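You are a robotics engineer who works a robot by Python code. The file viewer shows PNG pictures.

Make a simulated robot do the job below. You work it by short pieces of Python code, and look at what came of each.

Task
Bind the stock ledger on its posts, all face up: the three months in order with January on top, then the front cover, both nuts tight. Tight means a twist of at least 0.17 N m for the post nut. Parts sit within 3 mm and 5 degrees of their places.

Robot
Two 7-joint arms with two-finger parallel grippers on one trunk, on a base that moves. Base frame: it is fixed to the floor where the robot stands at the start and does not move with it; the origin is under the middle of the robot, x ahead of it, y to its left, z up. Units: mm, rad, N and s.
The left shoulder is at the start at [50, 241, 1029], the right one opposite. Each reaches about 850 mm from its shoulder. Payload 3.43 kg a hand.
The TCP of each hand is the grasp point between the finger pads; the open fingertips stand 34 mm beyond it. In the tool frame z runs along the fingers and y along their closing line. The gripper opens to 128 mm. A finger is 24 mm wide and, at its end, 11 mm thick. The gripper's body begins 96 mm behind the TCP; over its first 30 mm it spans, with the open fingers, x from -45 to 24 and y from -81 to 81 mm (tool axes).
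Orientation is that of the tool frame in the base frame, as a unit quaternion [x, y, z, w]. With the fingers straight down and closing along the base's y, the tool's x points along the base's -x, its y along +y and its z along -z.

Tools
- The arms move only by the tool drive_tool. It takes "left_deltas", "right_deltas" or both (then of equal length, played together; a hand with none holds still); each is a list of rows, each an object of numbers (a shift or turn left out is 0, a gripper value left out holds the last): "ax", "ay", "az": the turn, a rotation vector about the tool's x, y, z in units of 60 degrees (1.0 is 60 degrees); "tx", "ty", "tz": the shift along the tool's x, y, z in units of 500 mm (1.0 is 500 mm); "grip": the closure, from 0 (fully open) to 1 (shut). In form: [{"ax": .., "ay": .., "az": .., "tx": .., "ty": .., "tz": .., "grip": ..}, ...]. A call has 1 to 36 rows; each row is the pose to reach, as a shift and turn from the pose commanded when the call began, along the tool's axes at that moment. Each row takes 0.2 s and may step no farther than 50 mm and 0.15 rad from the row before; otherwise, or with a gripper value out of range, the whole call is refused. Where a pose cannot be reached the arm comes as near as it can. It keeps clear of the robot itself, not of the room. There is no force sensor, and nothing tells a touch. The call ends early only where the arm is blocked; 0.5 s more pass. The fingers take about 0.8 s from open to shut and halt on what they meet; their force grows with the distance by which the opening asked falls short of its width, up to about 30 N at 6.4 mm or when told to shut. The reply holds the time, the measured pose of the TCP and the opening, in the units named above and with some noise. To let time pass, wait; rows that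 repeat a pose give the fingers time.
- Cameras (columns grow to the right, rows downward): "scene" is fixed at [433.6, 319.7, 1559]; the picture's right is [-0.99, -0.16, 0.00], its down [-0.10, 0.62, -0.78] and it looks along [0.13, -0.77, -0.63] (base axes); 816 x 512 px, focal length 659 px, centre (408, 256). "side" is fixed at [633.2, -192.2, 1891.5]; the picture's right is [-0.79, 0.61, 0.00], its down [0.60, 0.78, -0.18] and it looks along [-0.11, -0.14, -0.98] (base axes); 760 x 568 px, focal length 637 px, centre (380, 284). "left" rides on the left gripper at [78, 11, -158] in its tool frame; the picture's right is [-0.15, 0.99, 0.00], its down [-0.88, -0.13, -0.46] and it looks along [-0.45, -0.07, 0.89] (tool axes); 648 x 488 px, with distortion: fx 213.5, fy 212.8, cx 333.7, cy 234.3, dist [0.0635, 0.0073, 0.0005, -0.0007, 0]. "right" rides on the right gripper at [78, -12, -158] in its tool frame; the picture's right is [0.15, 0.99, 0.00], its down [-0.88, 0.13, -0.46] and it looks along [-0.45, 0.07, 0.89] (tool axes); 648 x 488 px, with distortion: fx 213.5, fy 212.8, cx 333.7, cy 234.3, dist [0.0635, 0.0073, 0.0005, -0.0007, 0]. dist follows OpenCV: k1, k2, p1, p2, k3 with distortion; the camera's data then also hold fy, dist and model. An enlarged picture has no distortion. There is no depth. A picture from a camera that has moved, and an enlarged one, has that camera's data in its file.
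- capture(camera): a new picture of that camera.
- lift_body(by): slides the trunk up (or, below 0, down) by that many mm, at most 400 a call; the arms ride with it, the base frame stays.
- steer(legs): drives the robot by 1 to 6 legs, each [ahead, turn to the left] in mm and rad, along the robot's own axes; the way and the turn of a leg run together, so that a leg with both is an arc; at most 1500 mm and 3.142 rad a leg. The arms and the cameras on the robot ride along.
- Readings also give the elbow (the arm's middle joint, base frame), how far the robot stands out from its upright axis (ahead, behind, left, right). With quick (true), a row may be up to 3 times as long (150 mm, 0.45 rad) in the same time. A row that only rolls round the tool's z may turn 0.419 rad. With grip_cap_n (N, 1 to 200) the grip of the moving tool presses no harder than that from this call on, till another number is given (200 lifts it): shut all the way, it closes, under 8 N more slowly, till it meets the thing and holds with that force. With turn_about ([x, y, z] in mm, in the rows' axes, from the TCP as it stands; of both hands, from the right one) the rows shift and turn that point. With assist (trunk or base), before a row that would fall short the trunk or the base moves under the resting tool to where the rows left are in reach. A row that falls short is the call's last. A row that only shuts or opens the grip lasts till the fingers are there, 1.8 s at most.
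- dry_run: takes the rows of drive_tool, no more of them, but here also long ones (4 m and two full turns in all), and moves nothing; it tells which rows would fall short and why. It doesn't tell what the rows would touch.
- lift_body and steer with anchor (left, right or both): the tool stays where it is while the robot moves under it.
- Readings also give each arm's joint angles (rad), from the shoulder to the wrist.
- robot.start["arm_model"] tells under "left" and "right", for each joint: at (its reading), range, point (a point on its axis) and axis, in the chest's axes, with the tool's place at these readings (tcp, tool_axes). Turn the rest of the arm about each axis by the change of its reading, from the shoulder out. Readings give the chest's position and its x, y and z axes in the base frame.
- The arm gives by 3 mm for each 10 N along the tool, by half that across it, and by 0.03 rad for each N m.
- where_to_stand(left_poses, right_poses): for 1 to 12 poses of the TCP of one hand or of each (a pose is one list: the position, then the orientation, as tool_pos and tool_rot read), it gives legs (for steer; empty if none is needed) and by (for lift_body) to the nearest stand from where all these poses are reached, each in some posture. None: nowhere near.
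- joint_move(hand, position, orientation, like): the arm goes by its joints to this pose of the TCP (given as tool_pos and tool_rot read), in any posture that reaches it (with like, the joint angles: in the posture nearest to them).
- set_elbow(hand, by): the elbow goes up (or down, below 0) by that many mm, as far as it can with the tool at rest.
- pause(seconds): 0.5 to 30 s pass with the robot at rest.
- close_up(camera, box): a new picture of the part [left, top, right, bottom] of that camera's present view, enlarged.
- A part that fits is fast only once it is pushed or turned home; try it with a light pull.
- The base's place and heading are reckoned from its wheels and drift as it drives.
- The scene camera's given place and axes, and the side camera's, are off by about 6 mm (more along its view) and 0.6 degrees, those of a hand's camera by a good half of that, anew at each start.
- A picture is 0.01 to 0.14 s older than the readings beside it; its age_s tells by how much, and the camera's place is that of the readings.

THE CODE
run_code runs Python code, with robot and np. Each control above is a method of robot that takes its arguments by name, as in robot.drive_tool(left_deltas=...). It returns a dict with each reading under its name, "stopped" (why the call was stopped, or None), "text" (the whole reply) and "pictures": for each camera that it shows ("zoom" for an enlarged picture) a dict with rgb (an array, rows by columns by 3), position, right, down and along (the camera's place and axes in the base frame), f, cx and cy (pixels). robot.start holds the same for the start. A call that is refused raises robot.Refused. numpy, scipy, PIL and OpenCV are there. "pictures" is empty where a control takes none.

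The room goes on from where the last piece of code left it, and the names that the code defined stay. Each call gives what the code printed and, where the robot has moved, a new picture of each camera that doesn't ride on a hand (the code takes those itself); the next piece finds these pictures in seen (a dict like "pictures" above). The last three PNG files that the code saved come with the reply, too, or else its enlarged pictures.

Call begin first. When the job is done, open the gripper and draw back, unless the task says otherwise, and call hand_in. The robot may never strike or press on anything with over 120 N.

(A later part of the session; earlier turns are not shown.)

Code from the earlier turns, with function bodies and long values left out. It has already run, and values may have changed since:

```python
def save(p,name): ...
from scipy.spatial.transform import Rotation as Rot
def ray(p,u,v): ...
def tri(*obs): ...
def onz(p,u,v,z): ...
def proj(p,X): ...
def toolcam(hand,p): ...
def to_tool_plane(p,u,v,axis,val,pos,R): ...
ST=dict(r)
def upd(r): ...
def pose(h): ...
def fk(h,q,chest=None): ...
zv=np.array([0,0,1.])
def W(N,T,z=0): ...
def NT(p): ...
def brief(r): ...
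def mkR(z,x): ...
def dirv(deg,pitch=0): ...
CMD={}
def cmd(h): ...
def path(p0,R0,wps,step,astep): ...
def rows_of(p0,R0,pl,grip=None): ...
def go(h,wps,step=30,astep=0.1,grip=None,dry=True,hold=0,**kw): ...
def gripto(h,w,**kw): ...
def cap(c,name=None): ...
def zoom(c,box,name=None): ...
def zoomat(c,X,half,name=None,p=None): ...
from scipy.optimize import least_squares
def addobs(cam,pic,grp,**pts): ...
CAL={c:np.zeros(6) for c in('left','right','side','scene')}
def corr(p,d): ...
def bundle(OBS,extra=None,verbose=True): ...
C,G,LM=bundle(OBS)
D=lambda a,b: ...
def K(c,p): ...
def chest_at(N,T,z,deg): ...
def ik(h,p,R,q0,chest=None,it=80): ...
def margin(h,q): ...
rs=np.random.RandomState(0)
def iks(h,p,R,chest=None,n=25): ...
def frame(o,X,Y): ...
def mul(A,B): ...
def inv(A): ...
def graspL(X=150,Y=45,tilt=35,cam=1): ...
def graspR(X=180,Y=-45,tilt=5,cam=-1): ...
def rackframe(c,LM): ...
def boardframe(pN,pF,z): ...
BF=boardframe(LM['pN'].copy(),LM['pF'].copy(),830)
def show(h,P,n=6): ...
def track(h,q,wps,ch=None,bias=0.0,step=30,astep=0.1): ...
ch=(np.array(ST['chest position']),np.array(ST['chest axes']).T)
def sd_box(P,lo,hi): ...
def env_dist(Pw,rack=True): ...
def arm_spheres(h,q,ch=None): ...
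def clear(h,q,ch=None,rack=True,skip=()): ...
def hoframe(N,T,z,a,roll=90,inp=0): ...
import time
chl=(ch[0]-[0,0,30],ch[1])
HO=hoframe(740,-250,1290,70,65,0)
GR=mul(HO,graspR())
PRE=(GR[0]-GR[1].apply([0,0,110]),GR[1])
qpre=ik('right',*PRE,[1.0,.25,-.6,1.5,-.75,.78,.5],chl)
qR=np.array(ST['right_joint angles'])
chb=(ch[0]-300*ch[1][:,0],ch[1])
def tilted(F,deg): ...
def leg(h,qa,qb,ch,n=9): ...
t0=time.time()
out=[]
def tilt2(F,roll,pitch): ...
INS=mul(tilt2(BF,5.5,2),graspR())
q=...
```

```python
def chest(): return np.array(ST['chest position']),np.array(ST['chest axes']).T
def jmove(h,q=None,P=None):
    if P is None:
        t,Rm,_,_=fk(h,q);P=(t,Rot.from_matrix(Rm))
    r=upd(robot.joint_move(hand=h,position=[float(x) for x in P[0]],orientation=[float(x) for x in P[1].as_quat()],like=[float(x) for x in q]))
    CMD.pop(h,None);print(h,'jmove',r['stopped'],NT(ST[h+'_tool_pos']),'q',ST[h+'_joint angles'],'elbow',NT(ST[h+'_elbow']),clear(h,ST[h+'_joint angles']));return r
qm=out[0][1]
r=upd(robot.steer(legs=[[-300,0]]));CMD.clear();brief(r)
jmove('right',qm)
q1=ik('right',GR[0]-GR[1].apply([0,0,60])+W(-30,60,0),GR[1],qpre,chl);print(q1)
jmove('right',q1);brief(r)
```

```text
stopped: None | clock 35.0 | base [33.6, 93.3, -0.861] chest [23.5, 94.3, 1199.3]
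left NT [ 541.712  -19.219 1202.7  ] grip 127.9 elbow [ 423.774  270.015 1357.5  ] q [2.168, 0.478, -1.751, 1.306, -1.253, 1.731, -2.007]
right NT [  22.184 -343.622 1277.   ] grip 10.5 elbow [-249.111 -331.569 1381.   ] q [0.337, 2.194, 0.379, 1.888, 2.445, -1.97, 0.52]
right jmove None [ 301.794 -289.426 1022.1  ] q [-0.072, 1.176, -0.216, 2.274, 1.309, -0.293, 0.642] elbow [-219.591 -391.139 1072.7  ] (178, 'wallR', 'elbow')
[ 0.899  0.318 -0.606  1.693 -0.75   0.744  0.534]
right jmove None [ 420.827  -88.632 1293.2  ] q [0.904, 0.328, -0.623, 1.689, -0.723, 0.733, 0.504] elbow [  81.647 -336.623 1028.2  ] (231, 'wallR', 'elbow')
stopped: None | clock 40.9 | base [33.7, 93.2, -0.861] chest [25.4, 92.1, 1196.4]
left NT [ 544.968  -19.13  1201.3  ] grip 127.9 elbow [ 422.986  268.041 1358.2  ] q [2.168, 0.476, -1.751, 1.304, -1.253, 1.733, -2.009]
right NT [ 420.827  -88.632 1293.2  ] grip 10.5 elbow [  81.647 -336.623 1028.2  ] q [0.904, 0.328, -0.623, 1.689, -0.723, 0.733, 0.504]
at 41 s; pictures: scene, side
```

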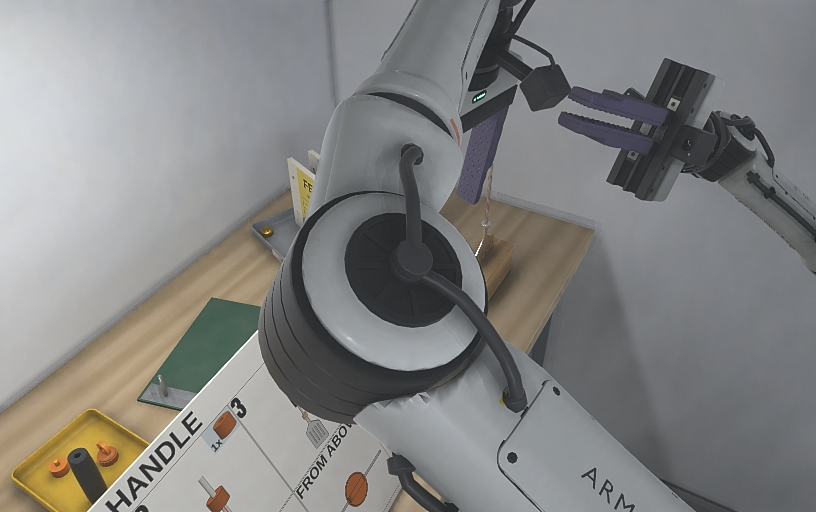

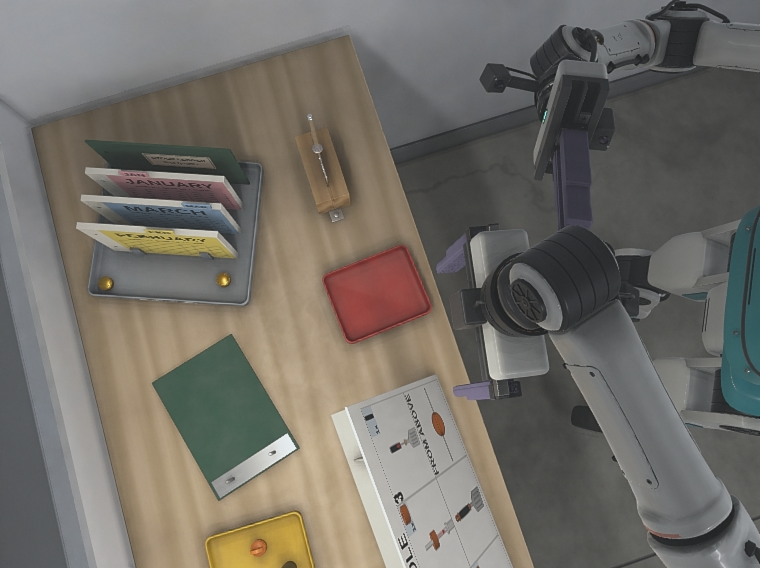

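```python
off=-300*ch[1][:,0]
def goc(h,wps,step=30,astep=0.1,n=4,minc=20,rack=True,skip=(),**kw):
    # as go, in short pieces, with a clearance check between them
    if isinstance(wps,tuple): wps=[wps]
    p0,R0=cmd(h);pl=path(p0,R0,wps,step,astep)
    if len(pl)<=36:
        d=robot.dry_run(**{h+'_deltas':rows_of(p0,R0,pl)})
        if 'every row is in reach' not in d['text']: raise RuntimeError('DRY: '+d['text'])
    worst=(1e9,)
    import io,contextlib
    for i in range(0,len(pl),n):
        part=pl[i:i+n];qs=track(h,np.array(ST[h+'_joint angles']),part,None,0,step*1.01,astep*1.01)
        if qs is not None:
            c=min(clear(h,q,None,rack,skip) for q in qs)
            if c[0]<minc: raise RuntimeError('CLEAR ahead %s at %s'%(c,NT(pose(h)[0])))
        with contextlib.redirect_stdout(io.StringIO()): r=go(h,part,step*1.01,astep*1.01,**kw)
        c=clear(h,ST[h+'_joint angles'],None,rack,skip);worst=min(worst,c)
    p,R=pose(h);print(h,'at',NT(p),'err',NT(p-pl[-1][0]),'grip',ST[h+'_grip_width'],'elbow',NT(ST[h+'_elbow']),'q',ST[h+'_joint angles'],'worst',worst)
    return r
RPARK=(W(570,-290,1290),mkR(dirv(52,-30),dirv(-30)))
goc('right',(RPARK[0]+off,RPARK[1]))
r=upd(robot.steer(legs=[[300,0],[0,0.085]]));CMD.clear();brief(r);print(NT(np.array(ST['chest position'])),np.degrees(ST['robot x, y, heading'][2])+19.45)
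```

```text
right at [ 309.608 -143.072 1291.   ] err [ 0.245 -1.655  1.03 ] grip 10.5 elbow [ -49.69 -367.73  994.6 ] q [0.552, 0.656, -0.389, 2.187, -0.67, 0.487, 0.557] worst (197, 'wallR', 'elbow')
stopped: None | clock 45.7 | base [218.2, -137.3, -0.788] chest [218.7, -134.8, 1198.1]
left NT [ 809.639 -126.847 1201.5  ] grip 127.9 elbow [ 669.886  152.987 1353.8  ] q [2.166, 0.478, -1.751, 1.306, -1.253, 1.731, -2.007]
right NT [ 585.403 -268.178 1290.1  ] grip 10.5 elbow [ 250.101 -522.647  994.5  ] q [0.552, 0.654, -0.389, 2.185, -0.67, 0.49, 0.555]
[ 251.105  -54.286 1198.1  ] -25.699074256308872
at 46 s; pictures: scene, side
```

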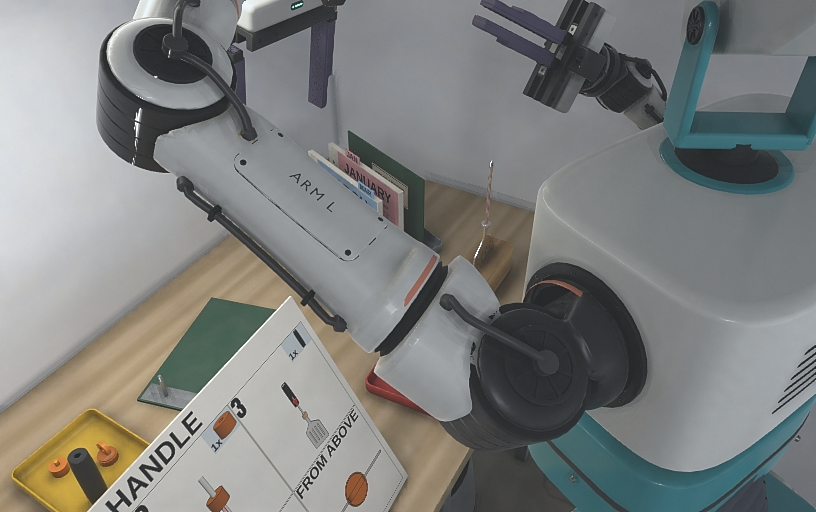

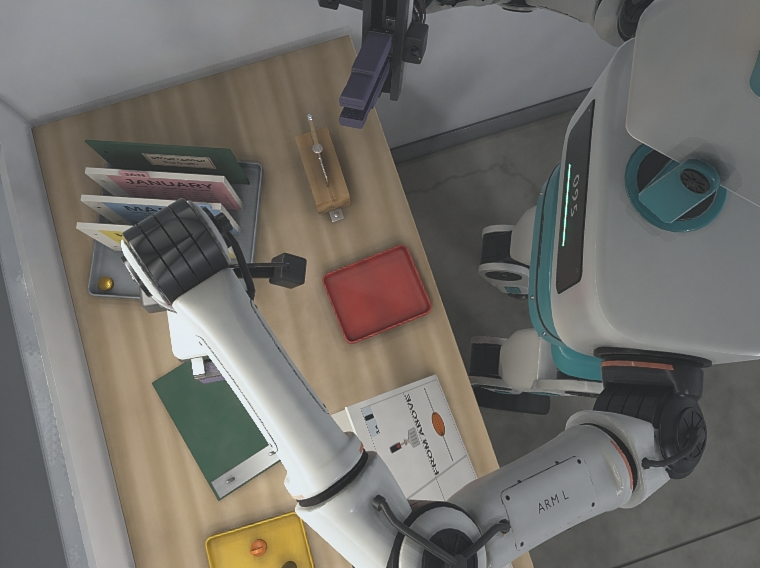

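```python
r=upd(robot.lift_body(by=-25));CMD.clear()
goc('left',(W(880,-10,985),mkR(dirv(0,78),-dirv(14))),step=25)
D1=zoomat('left',W(915,-20,790),100,'a.png')
goc('left',[(W(850,-120,1070),mkR(dirv(-10,70),-dirv(-10))),(W(815,-325,1030),mkR(dirv(-21.4,55),-dirv(-21.4)))],step=25)
D2=zoomat('left',W(880,-350,890),100,'b.png')
for p in (D1,D2): print({k:proj(K('left',p),v)[0].round(1).tolist() for k,v in LM.items() if (np.abs(proj(K('left',p),v)[0]-[324,244])<[324,244]).all()})
```

```text
left at [879.567  -8.934 984.1  ] err [-0.433  1.066 -0.9  ] grip 127.9 elbow [ 684.719  253.035 1241.4  ] q [1.915, 0.853, -1.934, 1.578, -1.536, 1.384, -1.747] worst (86, 'sign', 'cam')
left at [ 813.733 -327.642 1029.8  ] err [-1.267 -2.642 -0.2  ] grip 127.9 elbow [ 670.264   17.374 1266.2  ] q [1.892, 0.08, -1.878, 1.29, -1.785, 1.229, -1.784] worst (111, 'spat', 'body')
{'bA': [102.4, 139.0], 'bB': [188.7, 349.4], 'bC': [484.5, 310.4], 'bD': [485.3, 68.8], 'pF': [470.1, 298.4], 'pN': [468.2, 169.8], 'sA': [428.2, 89.0], 'sB': [440.1, 311.4], 'sC': [480.8, 306.4], 'sD': [481.0, 79.8]}
{'H1': [396.4, 352.3], 'H2': [381.4, 271.4], 'cTLb': [224.8, 435.9], 'cTRb': [61.8, 215.5], 'fTLb': [391.3, 399.5], 'fTLf': [401.7, 397.4], 'fTRb': [385.8, 157.4], 'fTRf': [406.7, 153.4], 'jTLb': [275.9, 414.8], 'jTLf': [287.2, 413.6], 'jTRb': [171.5, 192.9], 'jTRf': [192.7, 189.2], 'mTLb': [333.1, 407.4], 'mTLf': [344.3, 405.5], 'mTRb': [277.4, 176.4], 'mTRf': [298.5, 171.9]}
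at 54 s; pictures: scene, side, a.png, b.png
```

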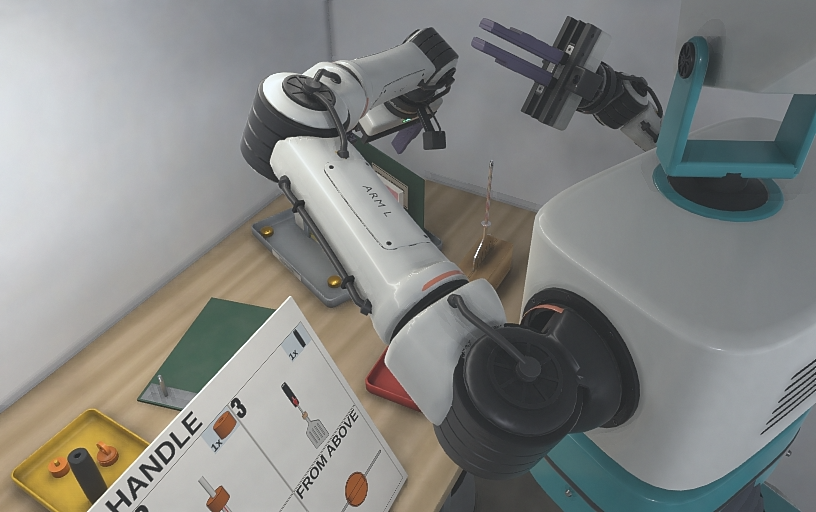

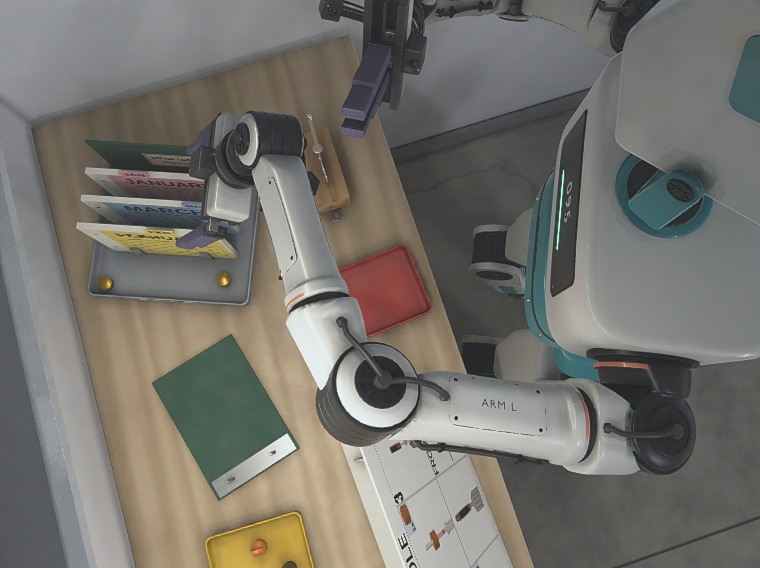

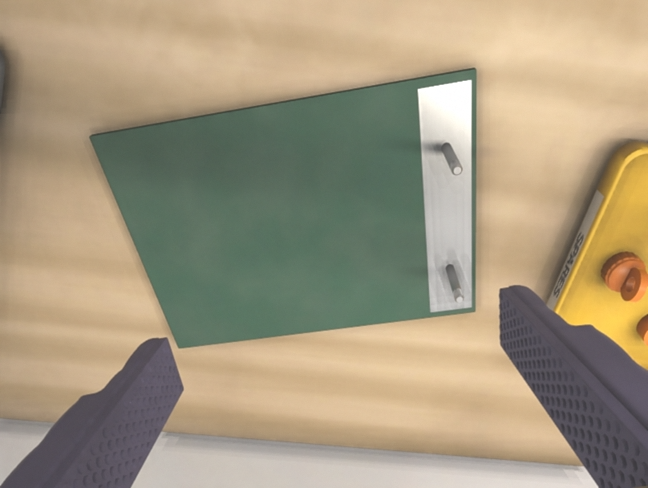

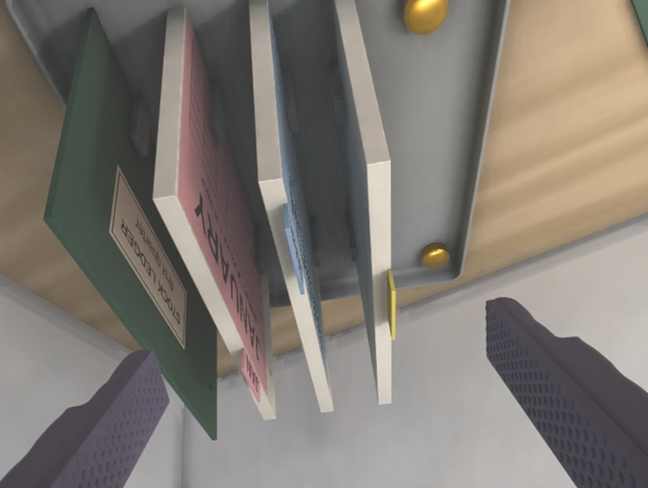

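```python
LM0={k:v.copy() for k,v in LM.items()}
LM0['nutR']=np.array([723.98,-522.55,783.1]);LM0['nutL']=np.array([892.5,-640.8,784.3])
WT=(np.zeros(3),Rot.identity())
def register(obs,usez=True):
    global WT,LM
    c0=W(900,-150,800)
    def T(x): R=Rot.from_rotvec([0,0,x[3]*1e-3]);return c0+x[:3]-R.apply(c0),R
    def res(x):
        t,R=T(x);return np.concatenate([(proj(K(c,p),R.apply(np.array([LM0[k] for k in pts]))+t)-np.array(list(pts.values()))).ravel() for c,p,pts in obs]+[[x[2]/1.0]])
    s=least_squares(res,np.zeros(4),loss='soft_l1');WT=T(s.x);LM={k:WT[1].apply(v)+WT[0] for k,v in LM0.items()}
    print('shift',NT(s.x[:3]),'rot mrad',s.x[3],'res',res(s.x).round(1))
def K(c,p):
    q=corr(p,CAL[c])
    if c in('side','scene'):
        q['position']=WT[1].apply(q['position'])+WT[0]
        for k in('right','down','along'): q[k]=WT[1].apply(q[k])
    return q
oD1=dict(bA=(90,136),bB=(179,347),bC=(475,311),bD=(476,69),pF=(459,299),pN=(457,170),sA=(418,89),sB=(430,312),sC=(471,308),sD=(471,80))
oD2=dict(fTLb=(379,404),fTLf=(391,403),fTRb=(368,164),fTRf=(390,161),mTLb=(321,412),mTLf=(333,410),mTRb=(259,182),mTRf=(282,179),jTLb=(264,420),jTLf=(276,418),jTRb=(153,198),jTRf=(176,195),cTRb=(44,219))
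register([('left',D1,oD1),('left',D2,oD2)])
FM=rackframe('m',LM);GL=mul(FM,graspL());print(NT(GL[0]),NT(GL[1].apply([0,0,1])))
gripto('left',36)
CMD.clear()
goc('left',(GL[0]+[0,0,85],GL[1]),step=20)
E1=zoomat('left',GL[0]+[0,0,40],70,'a.png')
kk=K('left',E1);print({k:proj(kk,LM[k])[0].round(1).tolist() for k in('mTRb','mTRf','mTLb','mTLf')})
```

```text
shift [-1.637 -7.125  2.605] rot mrad -8.313445585361633 res [-1.3 -0.1 -1.7  2.  -0.2  0.9 -1.1 -0.4  0.2  0.8 -0.3  0.2 -0.6 -0.5  0.2  0.6  0.1 -0.2 -0.5 -0.4  1.3 -0.1 -0.3 -1.1  1.4  0.1  0.4 -0.8  1.  -0.4  0.2
 -0.2  1.4  0.3 -0.3 -1.1  0.6 -1.2 -0.1 -0.4  0.8  0.1 -0.8 -0.5 -2.   1.5  2.6]
[ 853.972 -354.991  902.998] [ 0.532 -0.214 -0.819]
left width 36.0 None
left at [ 853.97  -352.991  987.9  ] err [-0.002  2.    -0.098] grip 36.0 elbow [ 665.582  -14.716 1225.3  ] q [1.765, -0.021, -1.902, 1.012, -1.801, 1.129, -1.925] worst (94, 'spat', 'cam')
{'mTRb': [251.2, 34.9], 'mTRf': [293.2, 25.9], 'mTLb': [357.5, 447.0], 'mTLf': [376.1, 444.1]}
at 57 s; pictures: scene, side, a.png
```

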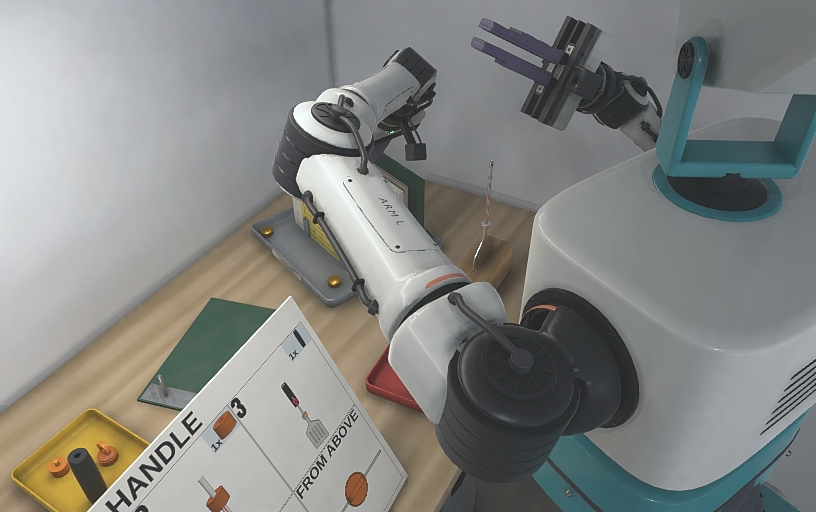

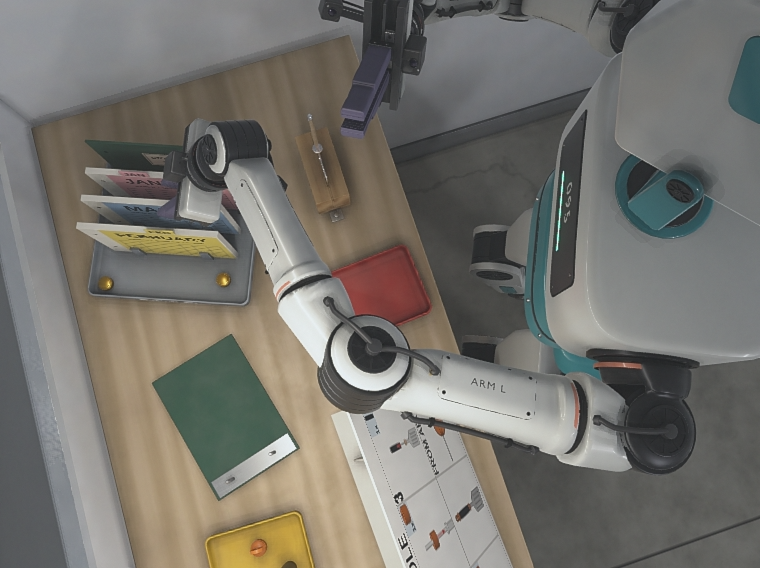

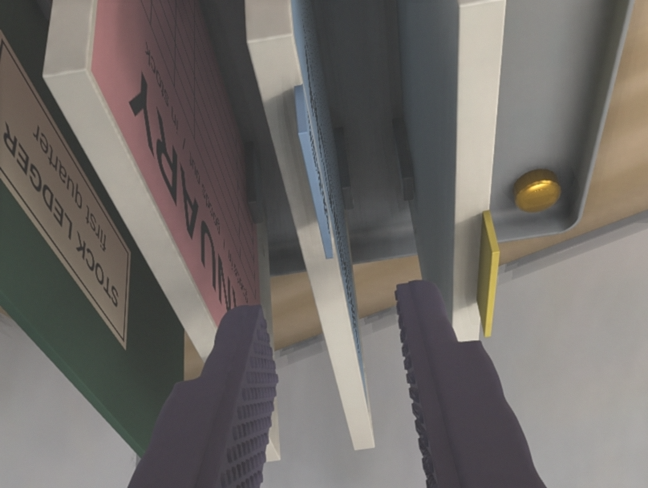

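```python
def sync(h):
    # re-base my record of the commanded pose on the measured one
    ps=[];Rs=[]
    for i in range(3):
        upd(robot.capture(camera=h));p,R=pose(h);ps.append(p);Rs.append(R.as_quat())
    CMD[h]=(np.mean(ps,0),Rot.from_quat(Rs).mean());return CMD[h]
sync('left')
gripto('left',30)
go('left',GL,step=15)
E2=zoomat('left',GL[0],70,'a.png')
gripto('left',0)
E3=zoomat('left',GL[0],70,'b.png');print(NT(pose('left')[0]))
```

```text
left width 29.9 None
left at [ 855.157 -355.753  900.9  ] err [ 1.186 -0.762 -2.098] [ 0.003  0.008 -0.005] grip 29.9 elbow [ 664.119  -24.99  1178.7  ] q [1.616, -0.058, -1.974, 0.949, -1.894, 1.012, -1.859]
left width 9.9 None
[ 854.397 -355.704  901.5  ]
at 60 s; pictures: scene, side, a.png, b.png
```

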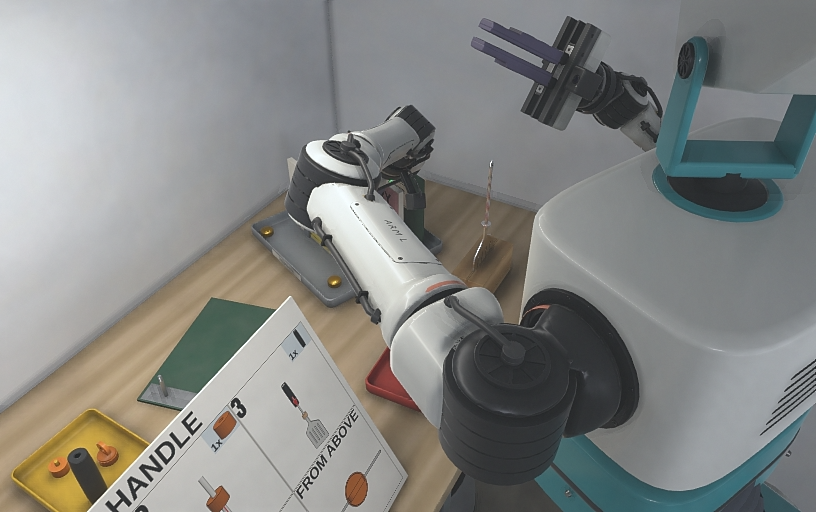

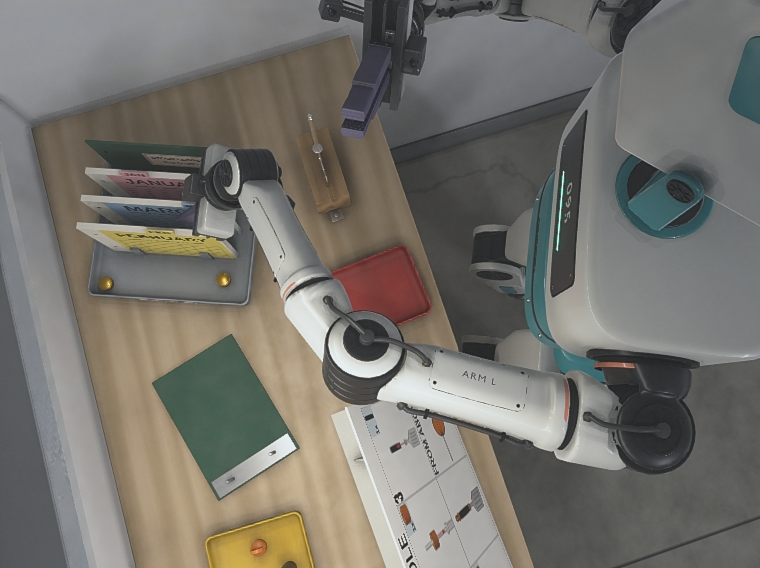

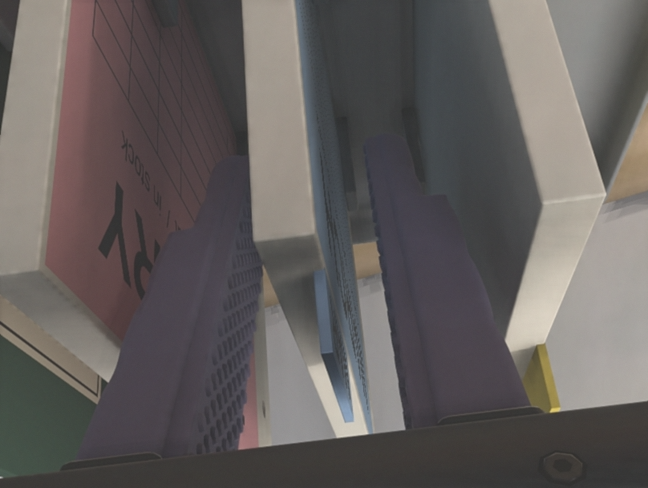

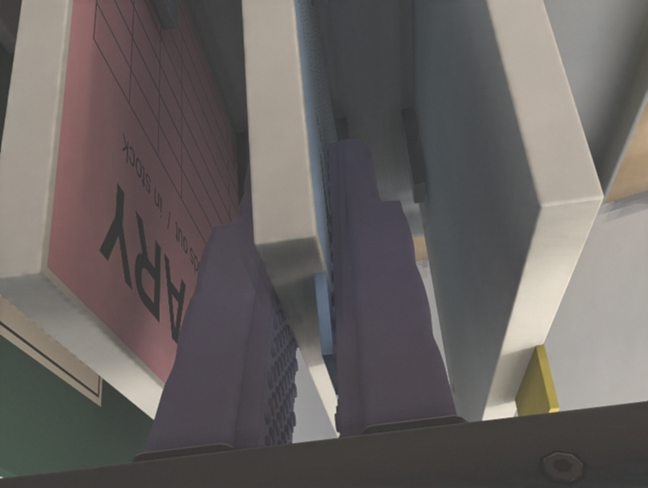

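```python
BinL=mul(inv(pose('left')),FM)
go('left',(GL[0]+[0,0,60],GL[1]),step=12)
goc('left',(GL[0]+[0,0,185],GL[1]),step=25)
E4=zoomat('left',pose('left')[0],70,'a.png')
F1=cap('right','b.png')
```

```text
left at [ 854.27  -355.643  962.   ] err [ 0.298 -0.651 -0.998] [ 0.004  0.008 -0.003] grip 9.7 elbow [ 664.8   -18.81 1211.7 ] q [1.717, -0.033, -1.916, 0.988, -1.824, 1.096, -1.915]
left at [ 853.421 -357.745 1086.5  ] err [-0.55  -2.754 -1.498] grip 9.7 elbow [ 649.213  -15.512 1268.8  ] q [1.895, -0.047, -1.794, 0.904, -1.688, 1.267, -2.08] worst (138, 'spat', 'cam')
at 63 s; pictures: scene, side, a.png, b.png
```

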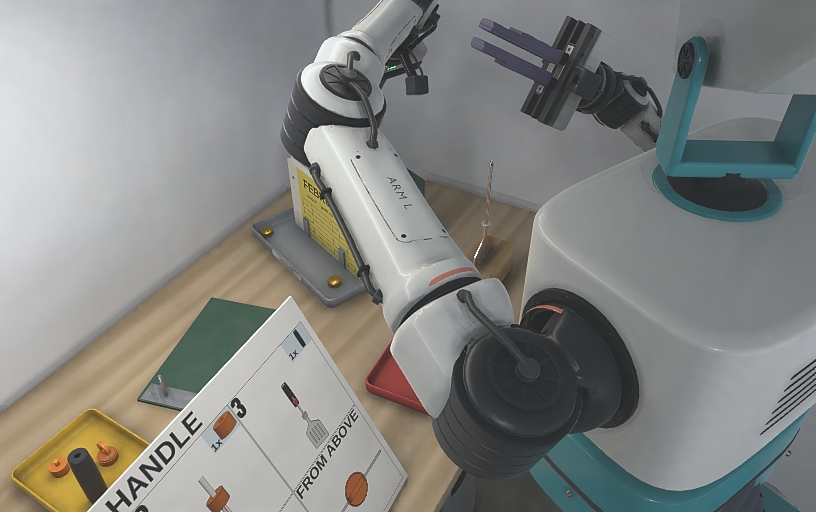

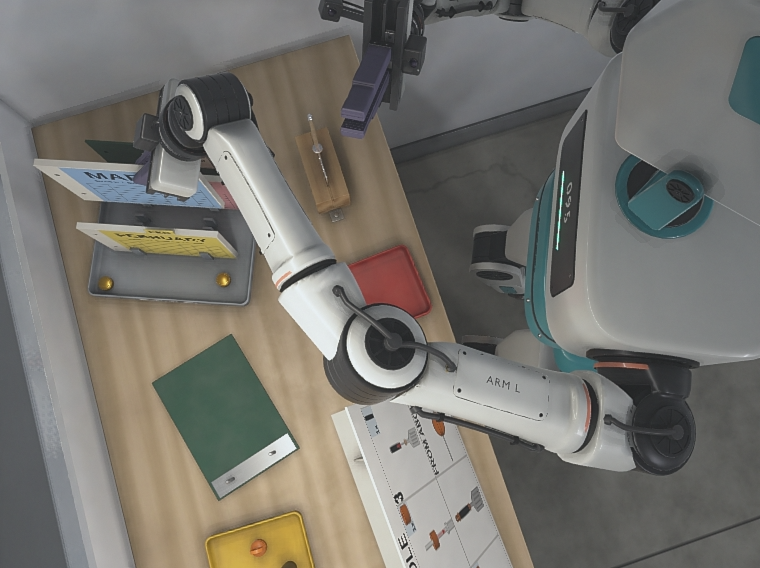

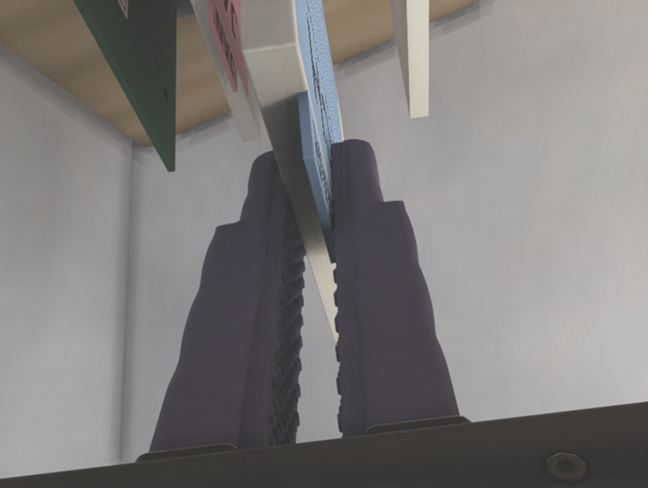

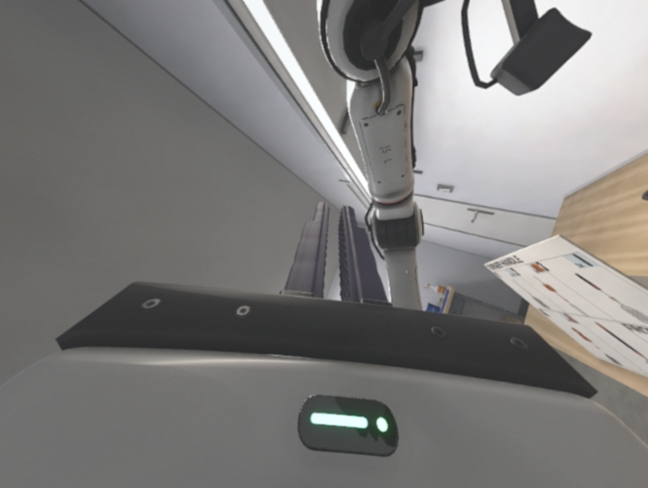

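```python
E5=zoomat('left',pose('left')[0],70,'a.png')
S1=zoom('side',[20,100,260,280],'b.png')
BK=dict(TLf=(-12,73,4.5),TLb=(-12,73,-4.5),TRf=(206.5,73,4.5),TRb=(206.5,73,-4.5),BLf=(-12,-73,4.5),BLb=(-12,-73,-4.5),BRf=(206.5,-73,4.5),BRb=(206.5,-73,-4.5),H1=(0,40,4.5),H2=(0,-40,4.5))
Fp=mul(pose('left'),BinL)
for n,p in(('left',E5),('side',S1)): print({k:proj(K(n,p),Fp[1].apply(v)+Fp[0])[0].round().tolist() for k,v in BK.items()})
print(ST['clock'],ST['left_grip_width'])
```

```text
{'TLf': [387.0, 493.0], 'TLb': [365.0, 496.0], 'TRf': [315.0, 238.0], 'TRb': [257.0, 246.0], 'BLf': [351.0, 193.0], 'BLb': [333.0, 196.0], 'BRf': [269.0, -279.0], 'BRb': [233.0, -273.0], 'H1': [376.0, 406.0], 'H2': [356.0, 239.0]}
{'TLf': [-17.0, 167.0], 'TLb': [-13.0, 146.0], 'TRf': [523.0, 201.0], 'TRb': [525.0, 180.0], 'BLf': [155.0, 286.0], 'BLb': [158.0, 268.0], 'BRf': [614.0, 315.0], 'BRb': [616.0, 297.0], 'H1': [55.0, 199.0], 'H2': [147.0, 264.0]}
63.0 9.7
at 63 s; pictures: a.png, b.png
```

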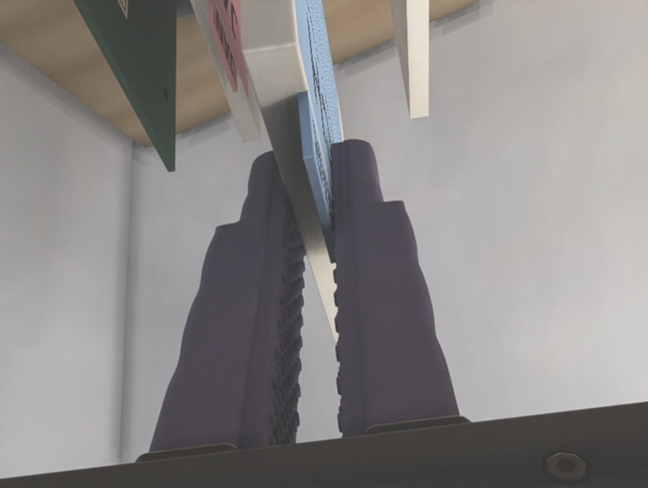

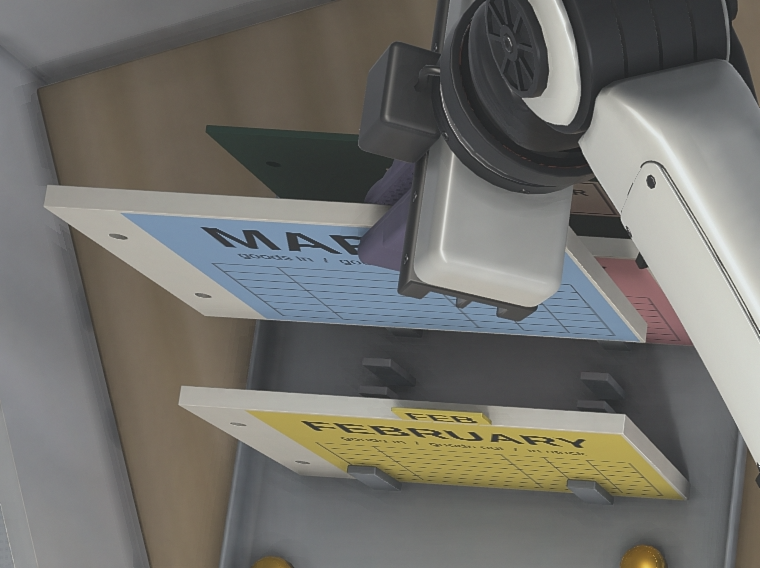

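```python
def fitblock(F0,obs,model=BK,prior=(30,30,30,.3,.3,.3)):
    def Fx(x): return F0[0]+F0[1].apply(x[:3]),F0[1]*Rot.from_rotvec(x[3:]*1e-2)
    def res(x):
        F=Fx(x);return np.concatenate([(proj(K(c,p),F[1].apply(np.array([model[k] for k in pts],float))+F[0])-np.array(list(pts.values()))).ravel() for c,p,pts in obs]+[x/np.array(prior)/[1,1,1,100,100,100]])
    s=least_squares(res,np.zeros(6),loss='soft_l1',f_scale=2);print('shift',s.x[:3],'rot deg',np.degrees(s.x[3:]*1e-2),'res',res(s.x)[:-6].round(1));return Fx(s.x)
Fb=fitblock(Fp,[('left',E5,dict(TRb=(246,55),TRf=(299,43))),('side',S1,dict(TLb=(48,185),TLf=(44,206),BLf=(205,315),BRf=(645,342),H1=(118,237),H2=(203,295)))])
print('TCP in block',mul(inv(Fb),pose('left'))[0],'block z',Fb[0][2])
print(r['text'])
```

```text
shift [  5.278 -40.056   0.738] rot deg [-0.177  0.004  1.189] res [ 0.7 -2.4 -0.4  1.7  0.4  0.6  0.9 -0.3  2.4  0.9  0.8 -1.  -4.9 -1.7 -3.3  0.3]
TCP in block [145.764  80.554  -0.976] block z 1003.1342078176925
clock: 46.6
left_tool_pos: [722.5, -387.6, 1177.7]
left_tool_rot: [0.226, 0.97, -0.02, 0.087]
left_grip_width: 127.9
left_joint angles: [2.166, 0.478, -1.749, 1.307, -1.255, 1.733, -2.007]
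left_elbow: [684.3, -78.8, 1331.6]
right_tool_pos: [462.8, -447.1, 1265.8]
right_tool_rot: [-0.44, 0.242, -0.355, 0.789]
right_grip_width: 10.5
right_joint angles: [0.55, 0.653, -0.387, 2.185, -0.672, 0.49, 0.555]
right_elbow: [56.6, -571.3, 969.5]
trunk travel left (down, up): [-344.0, 57.0]
robot x, y, heading: [218.2, -137.3, -0.788]
stands out: [574.0, 280.0, 435.0, 495.0]
chest position: [218.5, -134.8, 1173.9]
chest axes: [[0.706, -0.7082, 0.0002], [0.7082, 0.706, 0.0], [-0.0002, 0.0002, 1.0]]
at 63 s; pictures: none, as the robot has not moved
```

```python
go('left',(GL[0]+[0,0,100],GL[1]),step=22)
E6=zoomat('left',pose('left')[0],70,'a.png')
S2=zoom('side',[60,140,240,275],'b.png')
print(ST['clock'],ST['left_grip_width'])
```

```text
left at [ 854.924 -355.093  999.6  ] err [ 0.952 -0.102 -3.398] [ 0.003  0.006 -0.003] grip 9.7 elbow [ 662.902  -13.435 1231.3  ] q [1.777, -0.021, -1.874, 0.998, -1.787, 1.152, -1.953]
64.3 9.7
at 64 s; pictures: scene, side, a.png, b.png
```

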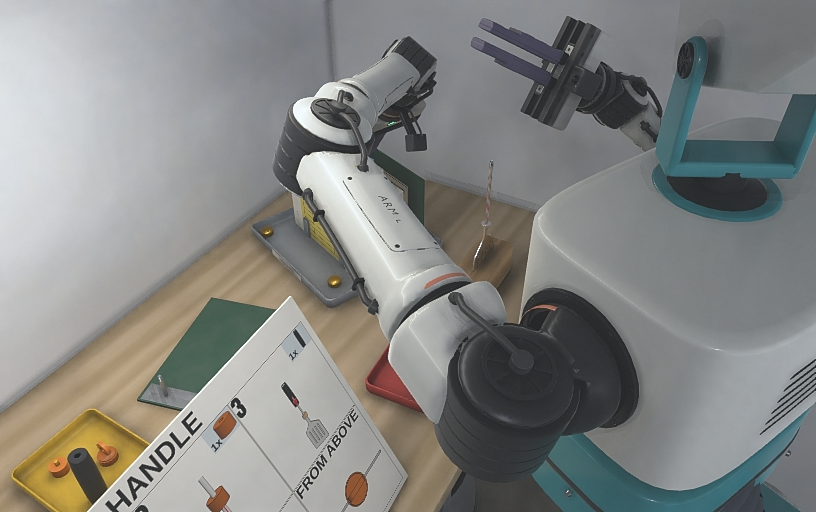

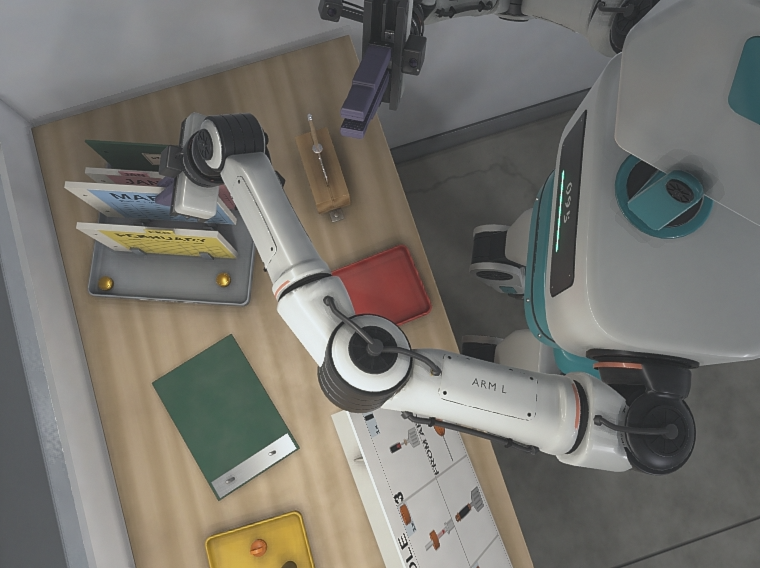

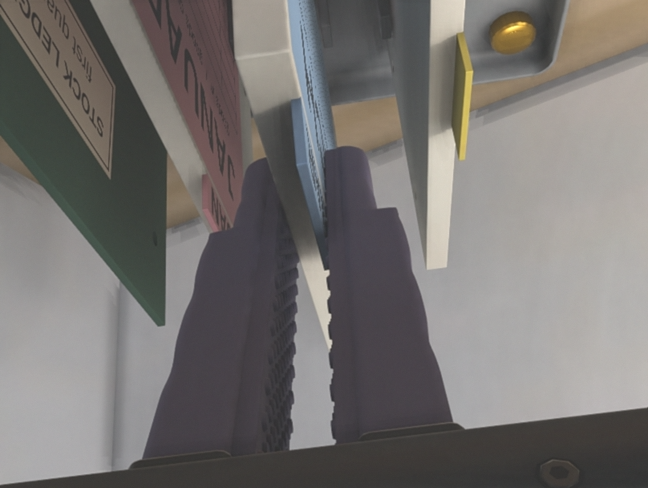

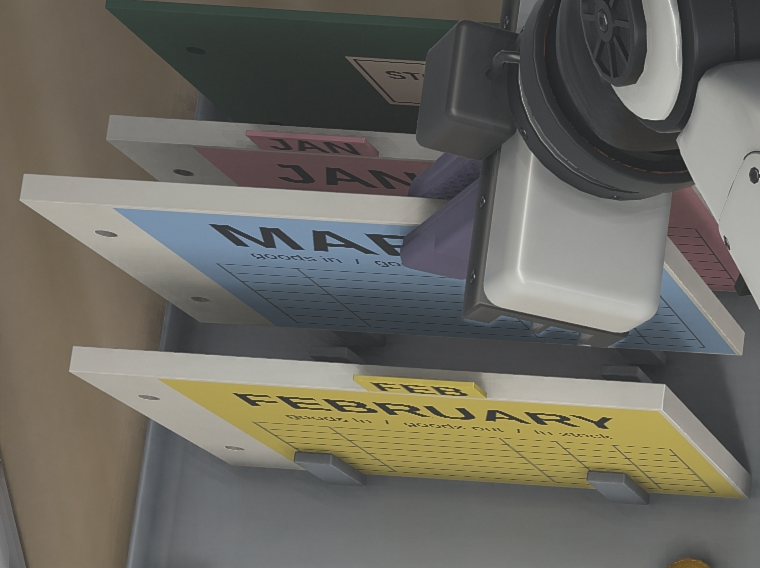

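```python
LBOX=[238,164,424,304]
go('left',(GL[0]+[0,0,82],GL[1]),step=4)
E7=zoom('left',LBOX,'a.png')
S3=zoom('side',[60,140,240,275],'b.png')
```

```text
left at [ 855.008 -356.23   984.4  ] err [ 1.036 -1.239 -0.598] [ 0.003  0.006 -0.003] grip 9.7 elbow [ 664.589  -14.007 1219.3  ] q [1.751, -0.026, -1.89, 0.995, -1.806, 1.129, -1.936]
at 66 s; pictures: scene, side, a.png, b.png
```

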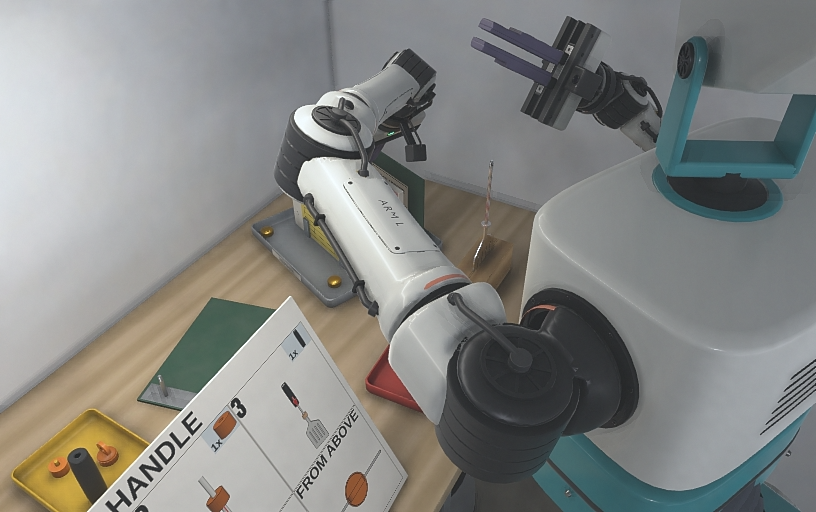

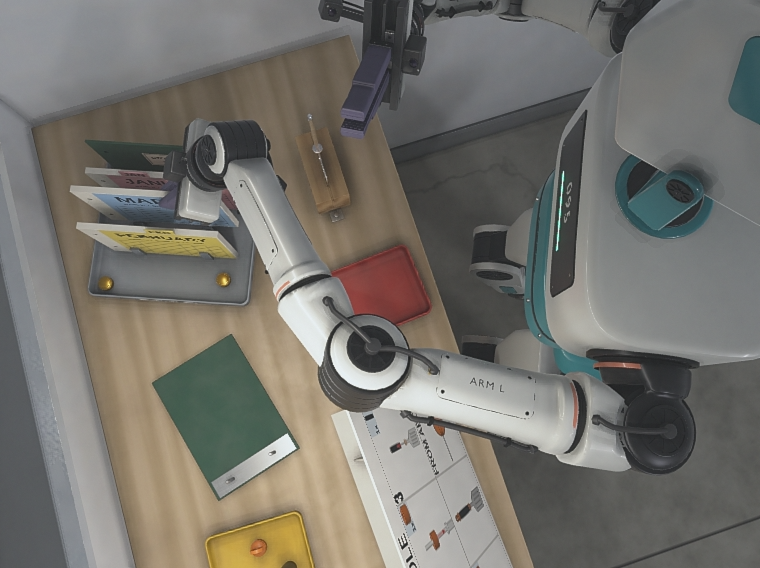

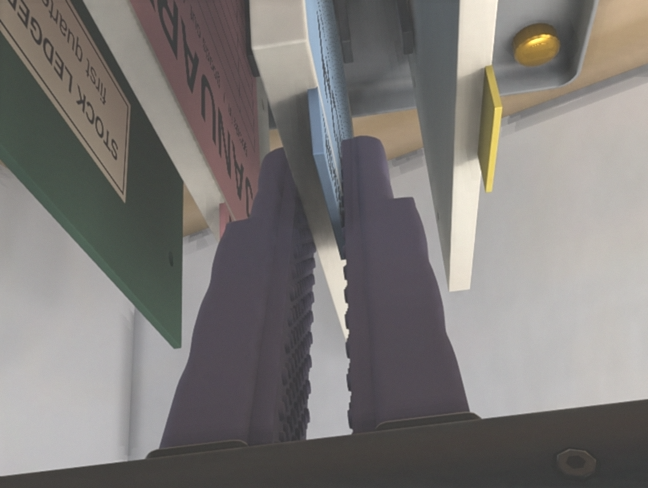

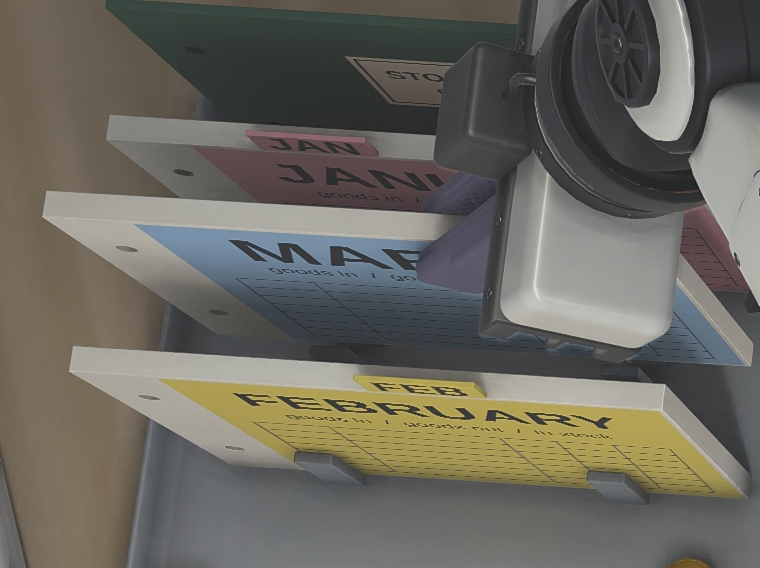

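```python
go('left',(GL[0]+[0,0,68],GL[1]),step=3)
E8=zoom('left',LBOX,'a.png')
S3=zoom('side',[60,140,240,275],'b.png')
```

```text
left at [ 853.86  -357.484  969.5  ] err [-0.112 -2.493 -1.498] [ 0.     0.005 -0.004] grip 9.7 elbow [ 663.341  -16.78  1214.8  ] q [1.728, -0.03, -1.904, 0.993, -1.824, 1.112, -1.92]
at 67 s; pictures: scene, side, a.png, b.png
```

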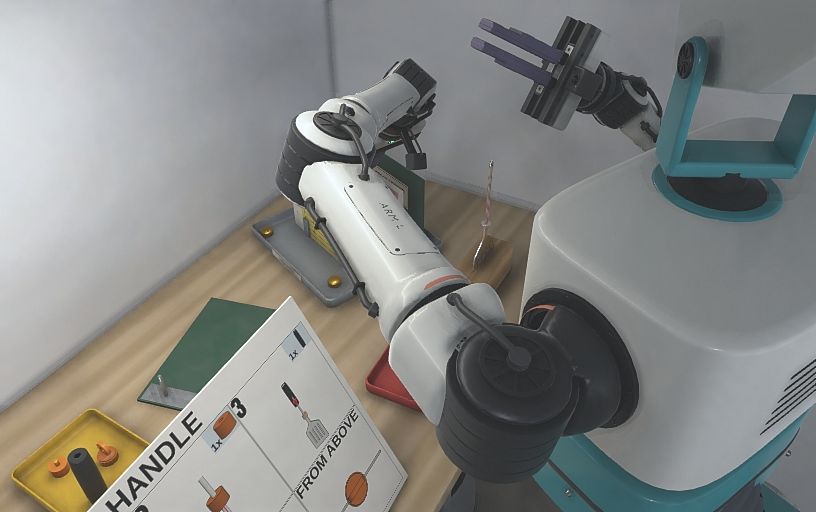

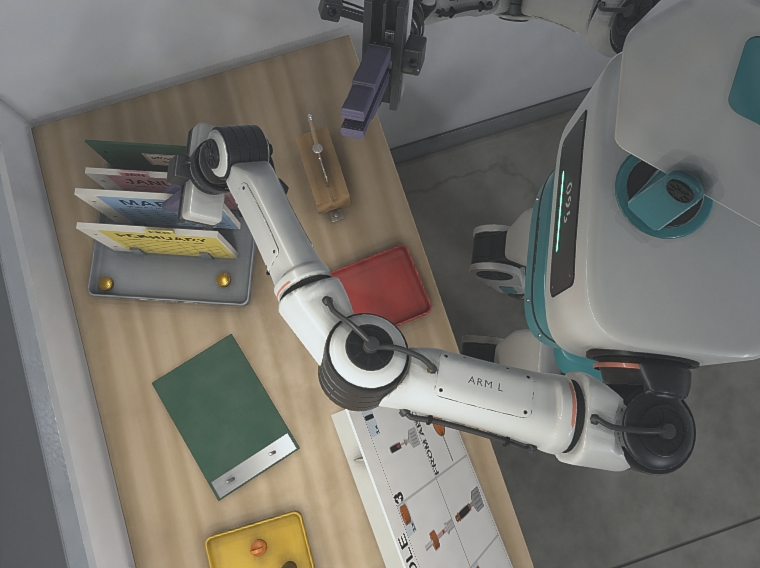

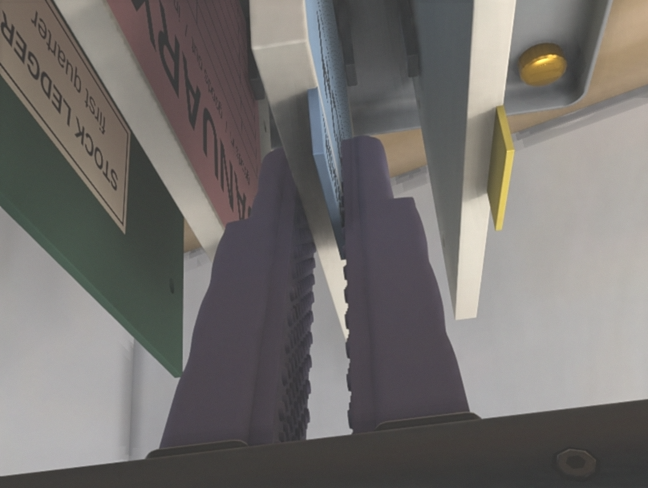

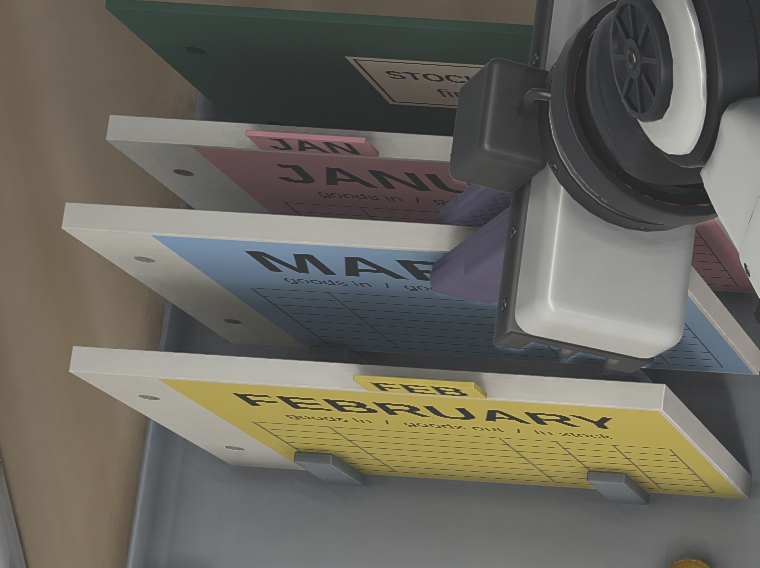

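```python
go('left',(GL[0]+[0,0,40],GL[1]),step=5)
gripto('left',26)
GL=mul(FM,graspL(X=145,Y=42))
go('left',GL,step=10)
gripto('left',0)
for i in range(3): upd(robot.pause(seconds=0.5));print(ST['left_grip_width'])
E9=zoom('left',LBOX,'a.png');BinL=mul(inv(pose('left')),FM)
go('left',(GL[0]+[0,0,15],GL[1]),step=3,grip=1)
E10=zoom('left',LBOX,'b.png')
```

```text
left at [ 854.309 -356.053  941.6  ] err [ 0.337 -1.062 -1.398] [ 0.004  0.003 -0.005] grip 9.7 elbow [ 668.101  -19.448 1200.2  ] q [1.684, -0.033, -1.93, 0.991, -1.861, 1.07, -1.885]
left width 25.6 None
left at [ 857.809 -357.256  900.   ] err [-0.803 -0.402  0.002] [ 0.004  0.003 -0.005] grip 25.6 elbow [ 661.651  -26.71  1175.4  ] q [1.602, -0.059, -1.965, 0.929, -1.902, 1.007, -1.873]
left width 10.3 None
10.3
10.3
10.3
left at [ 859.917 -356.618  914.4  ] err [ 1.305  0.236 -0.598] [ 0.005  0.005 -0.003] grip 10.3 elbow [ 664.674  -24.158 1185.4  ] q [1.63, -0.054, -1.95, 0.939, -1.881, 1.03, -1.89]
at 74 s; pictures: scene, side, a.png, b.png
```

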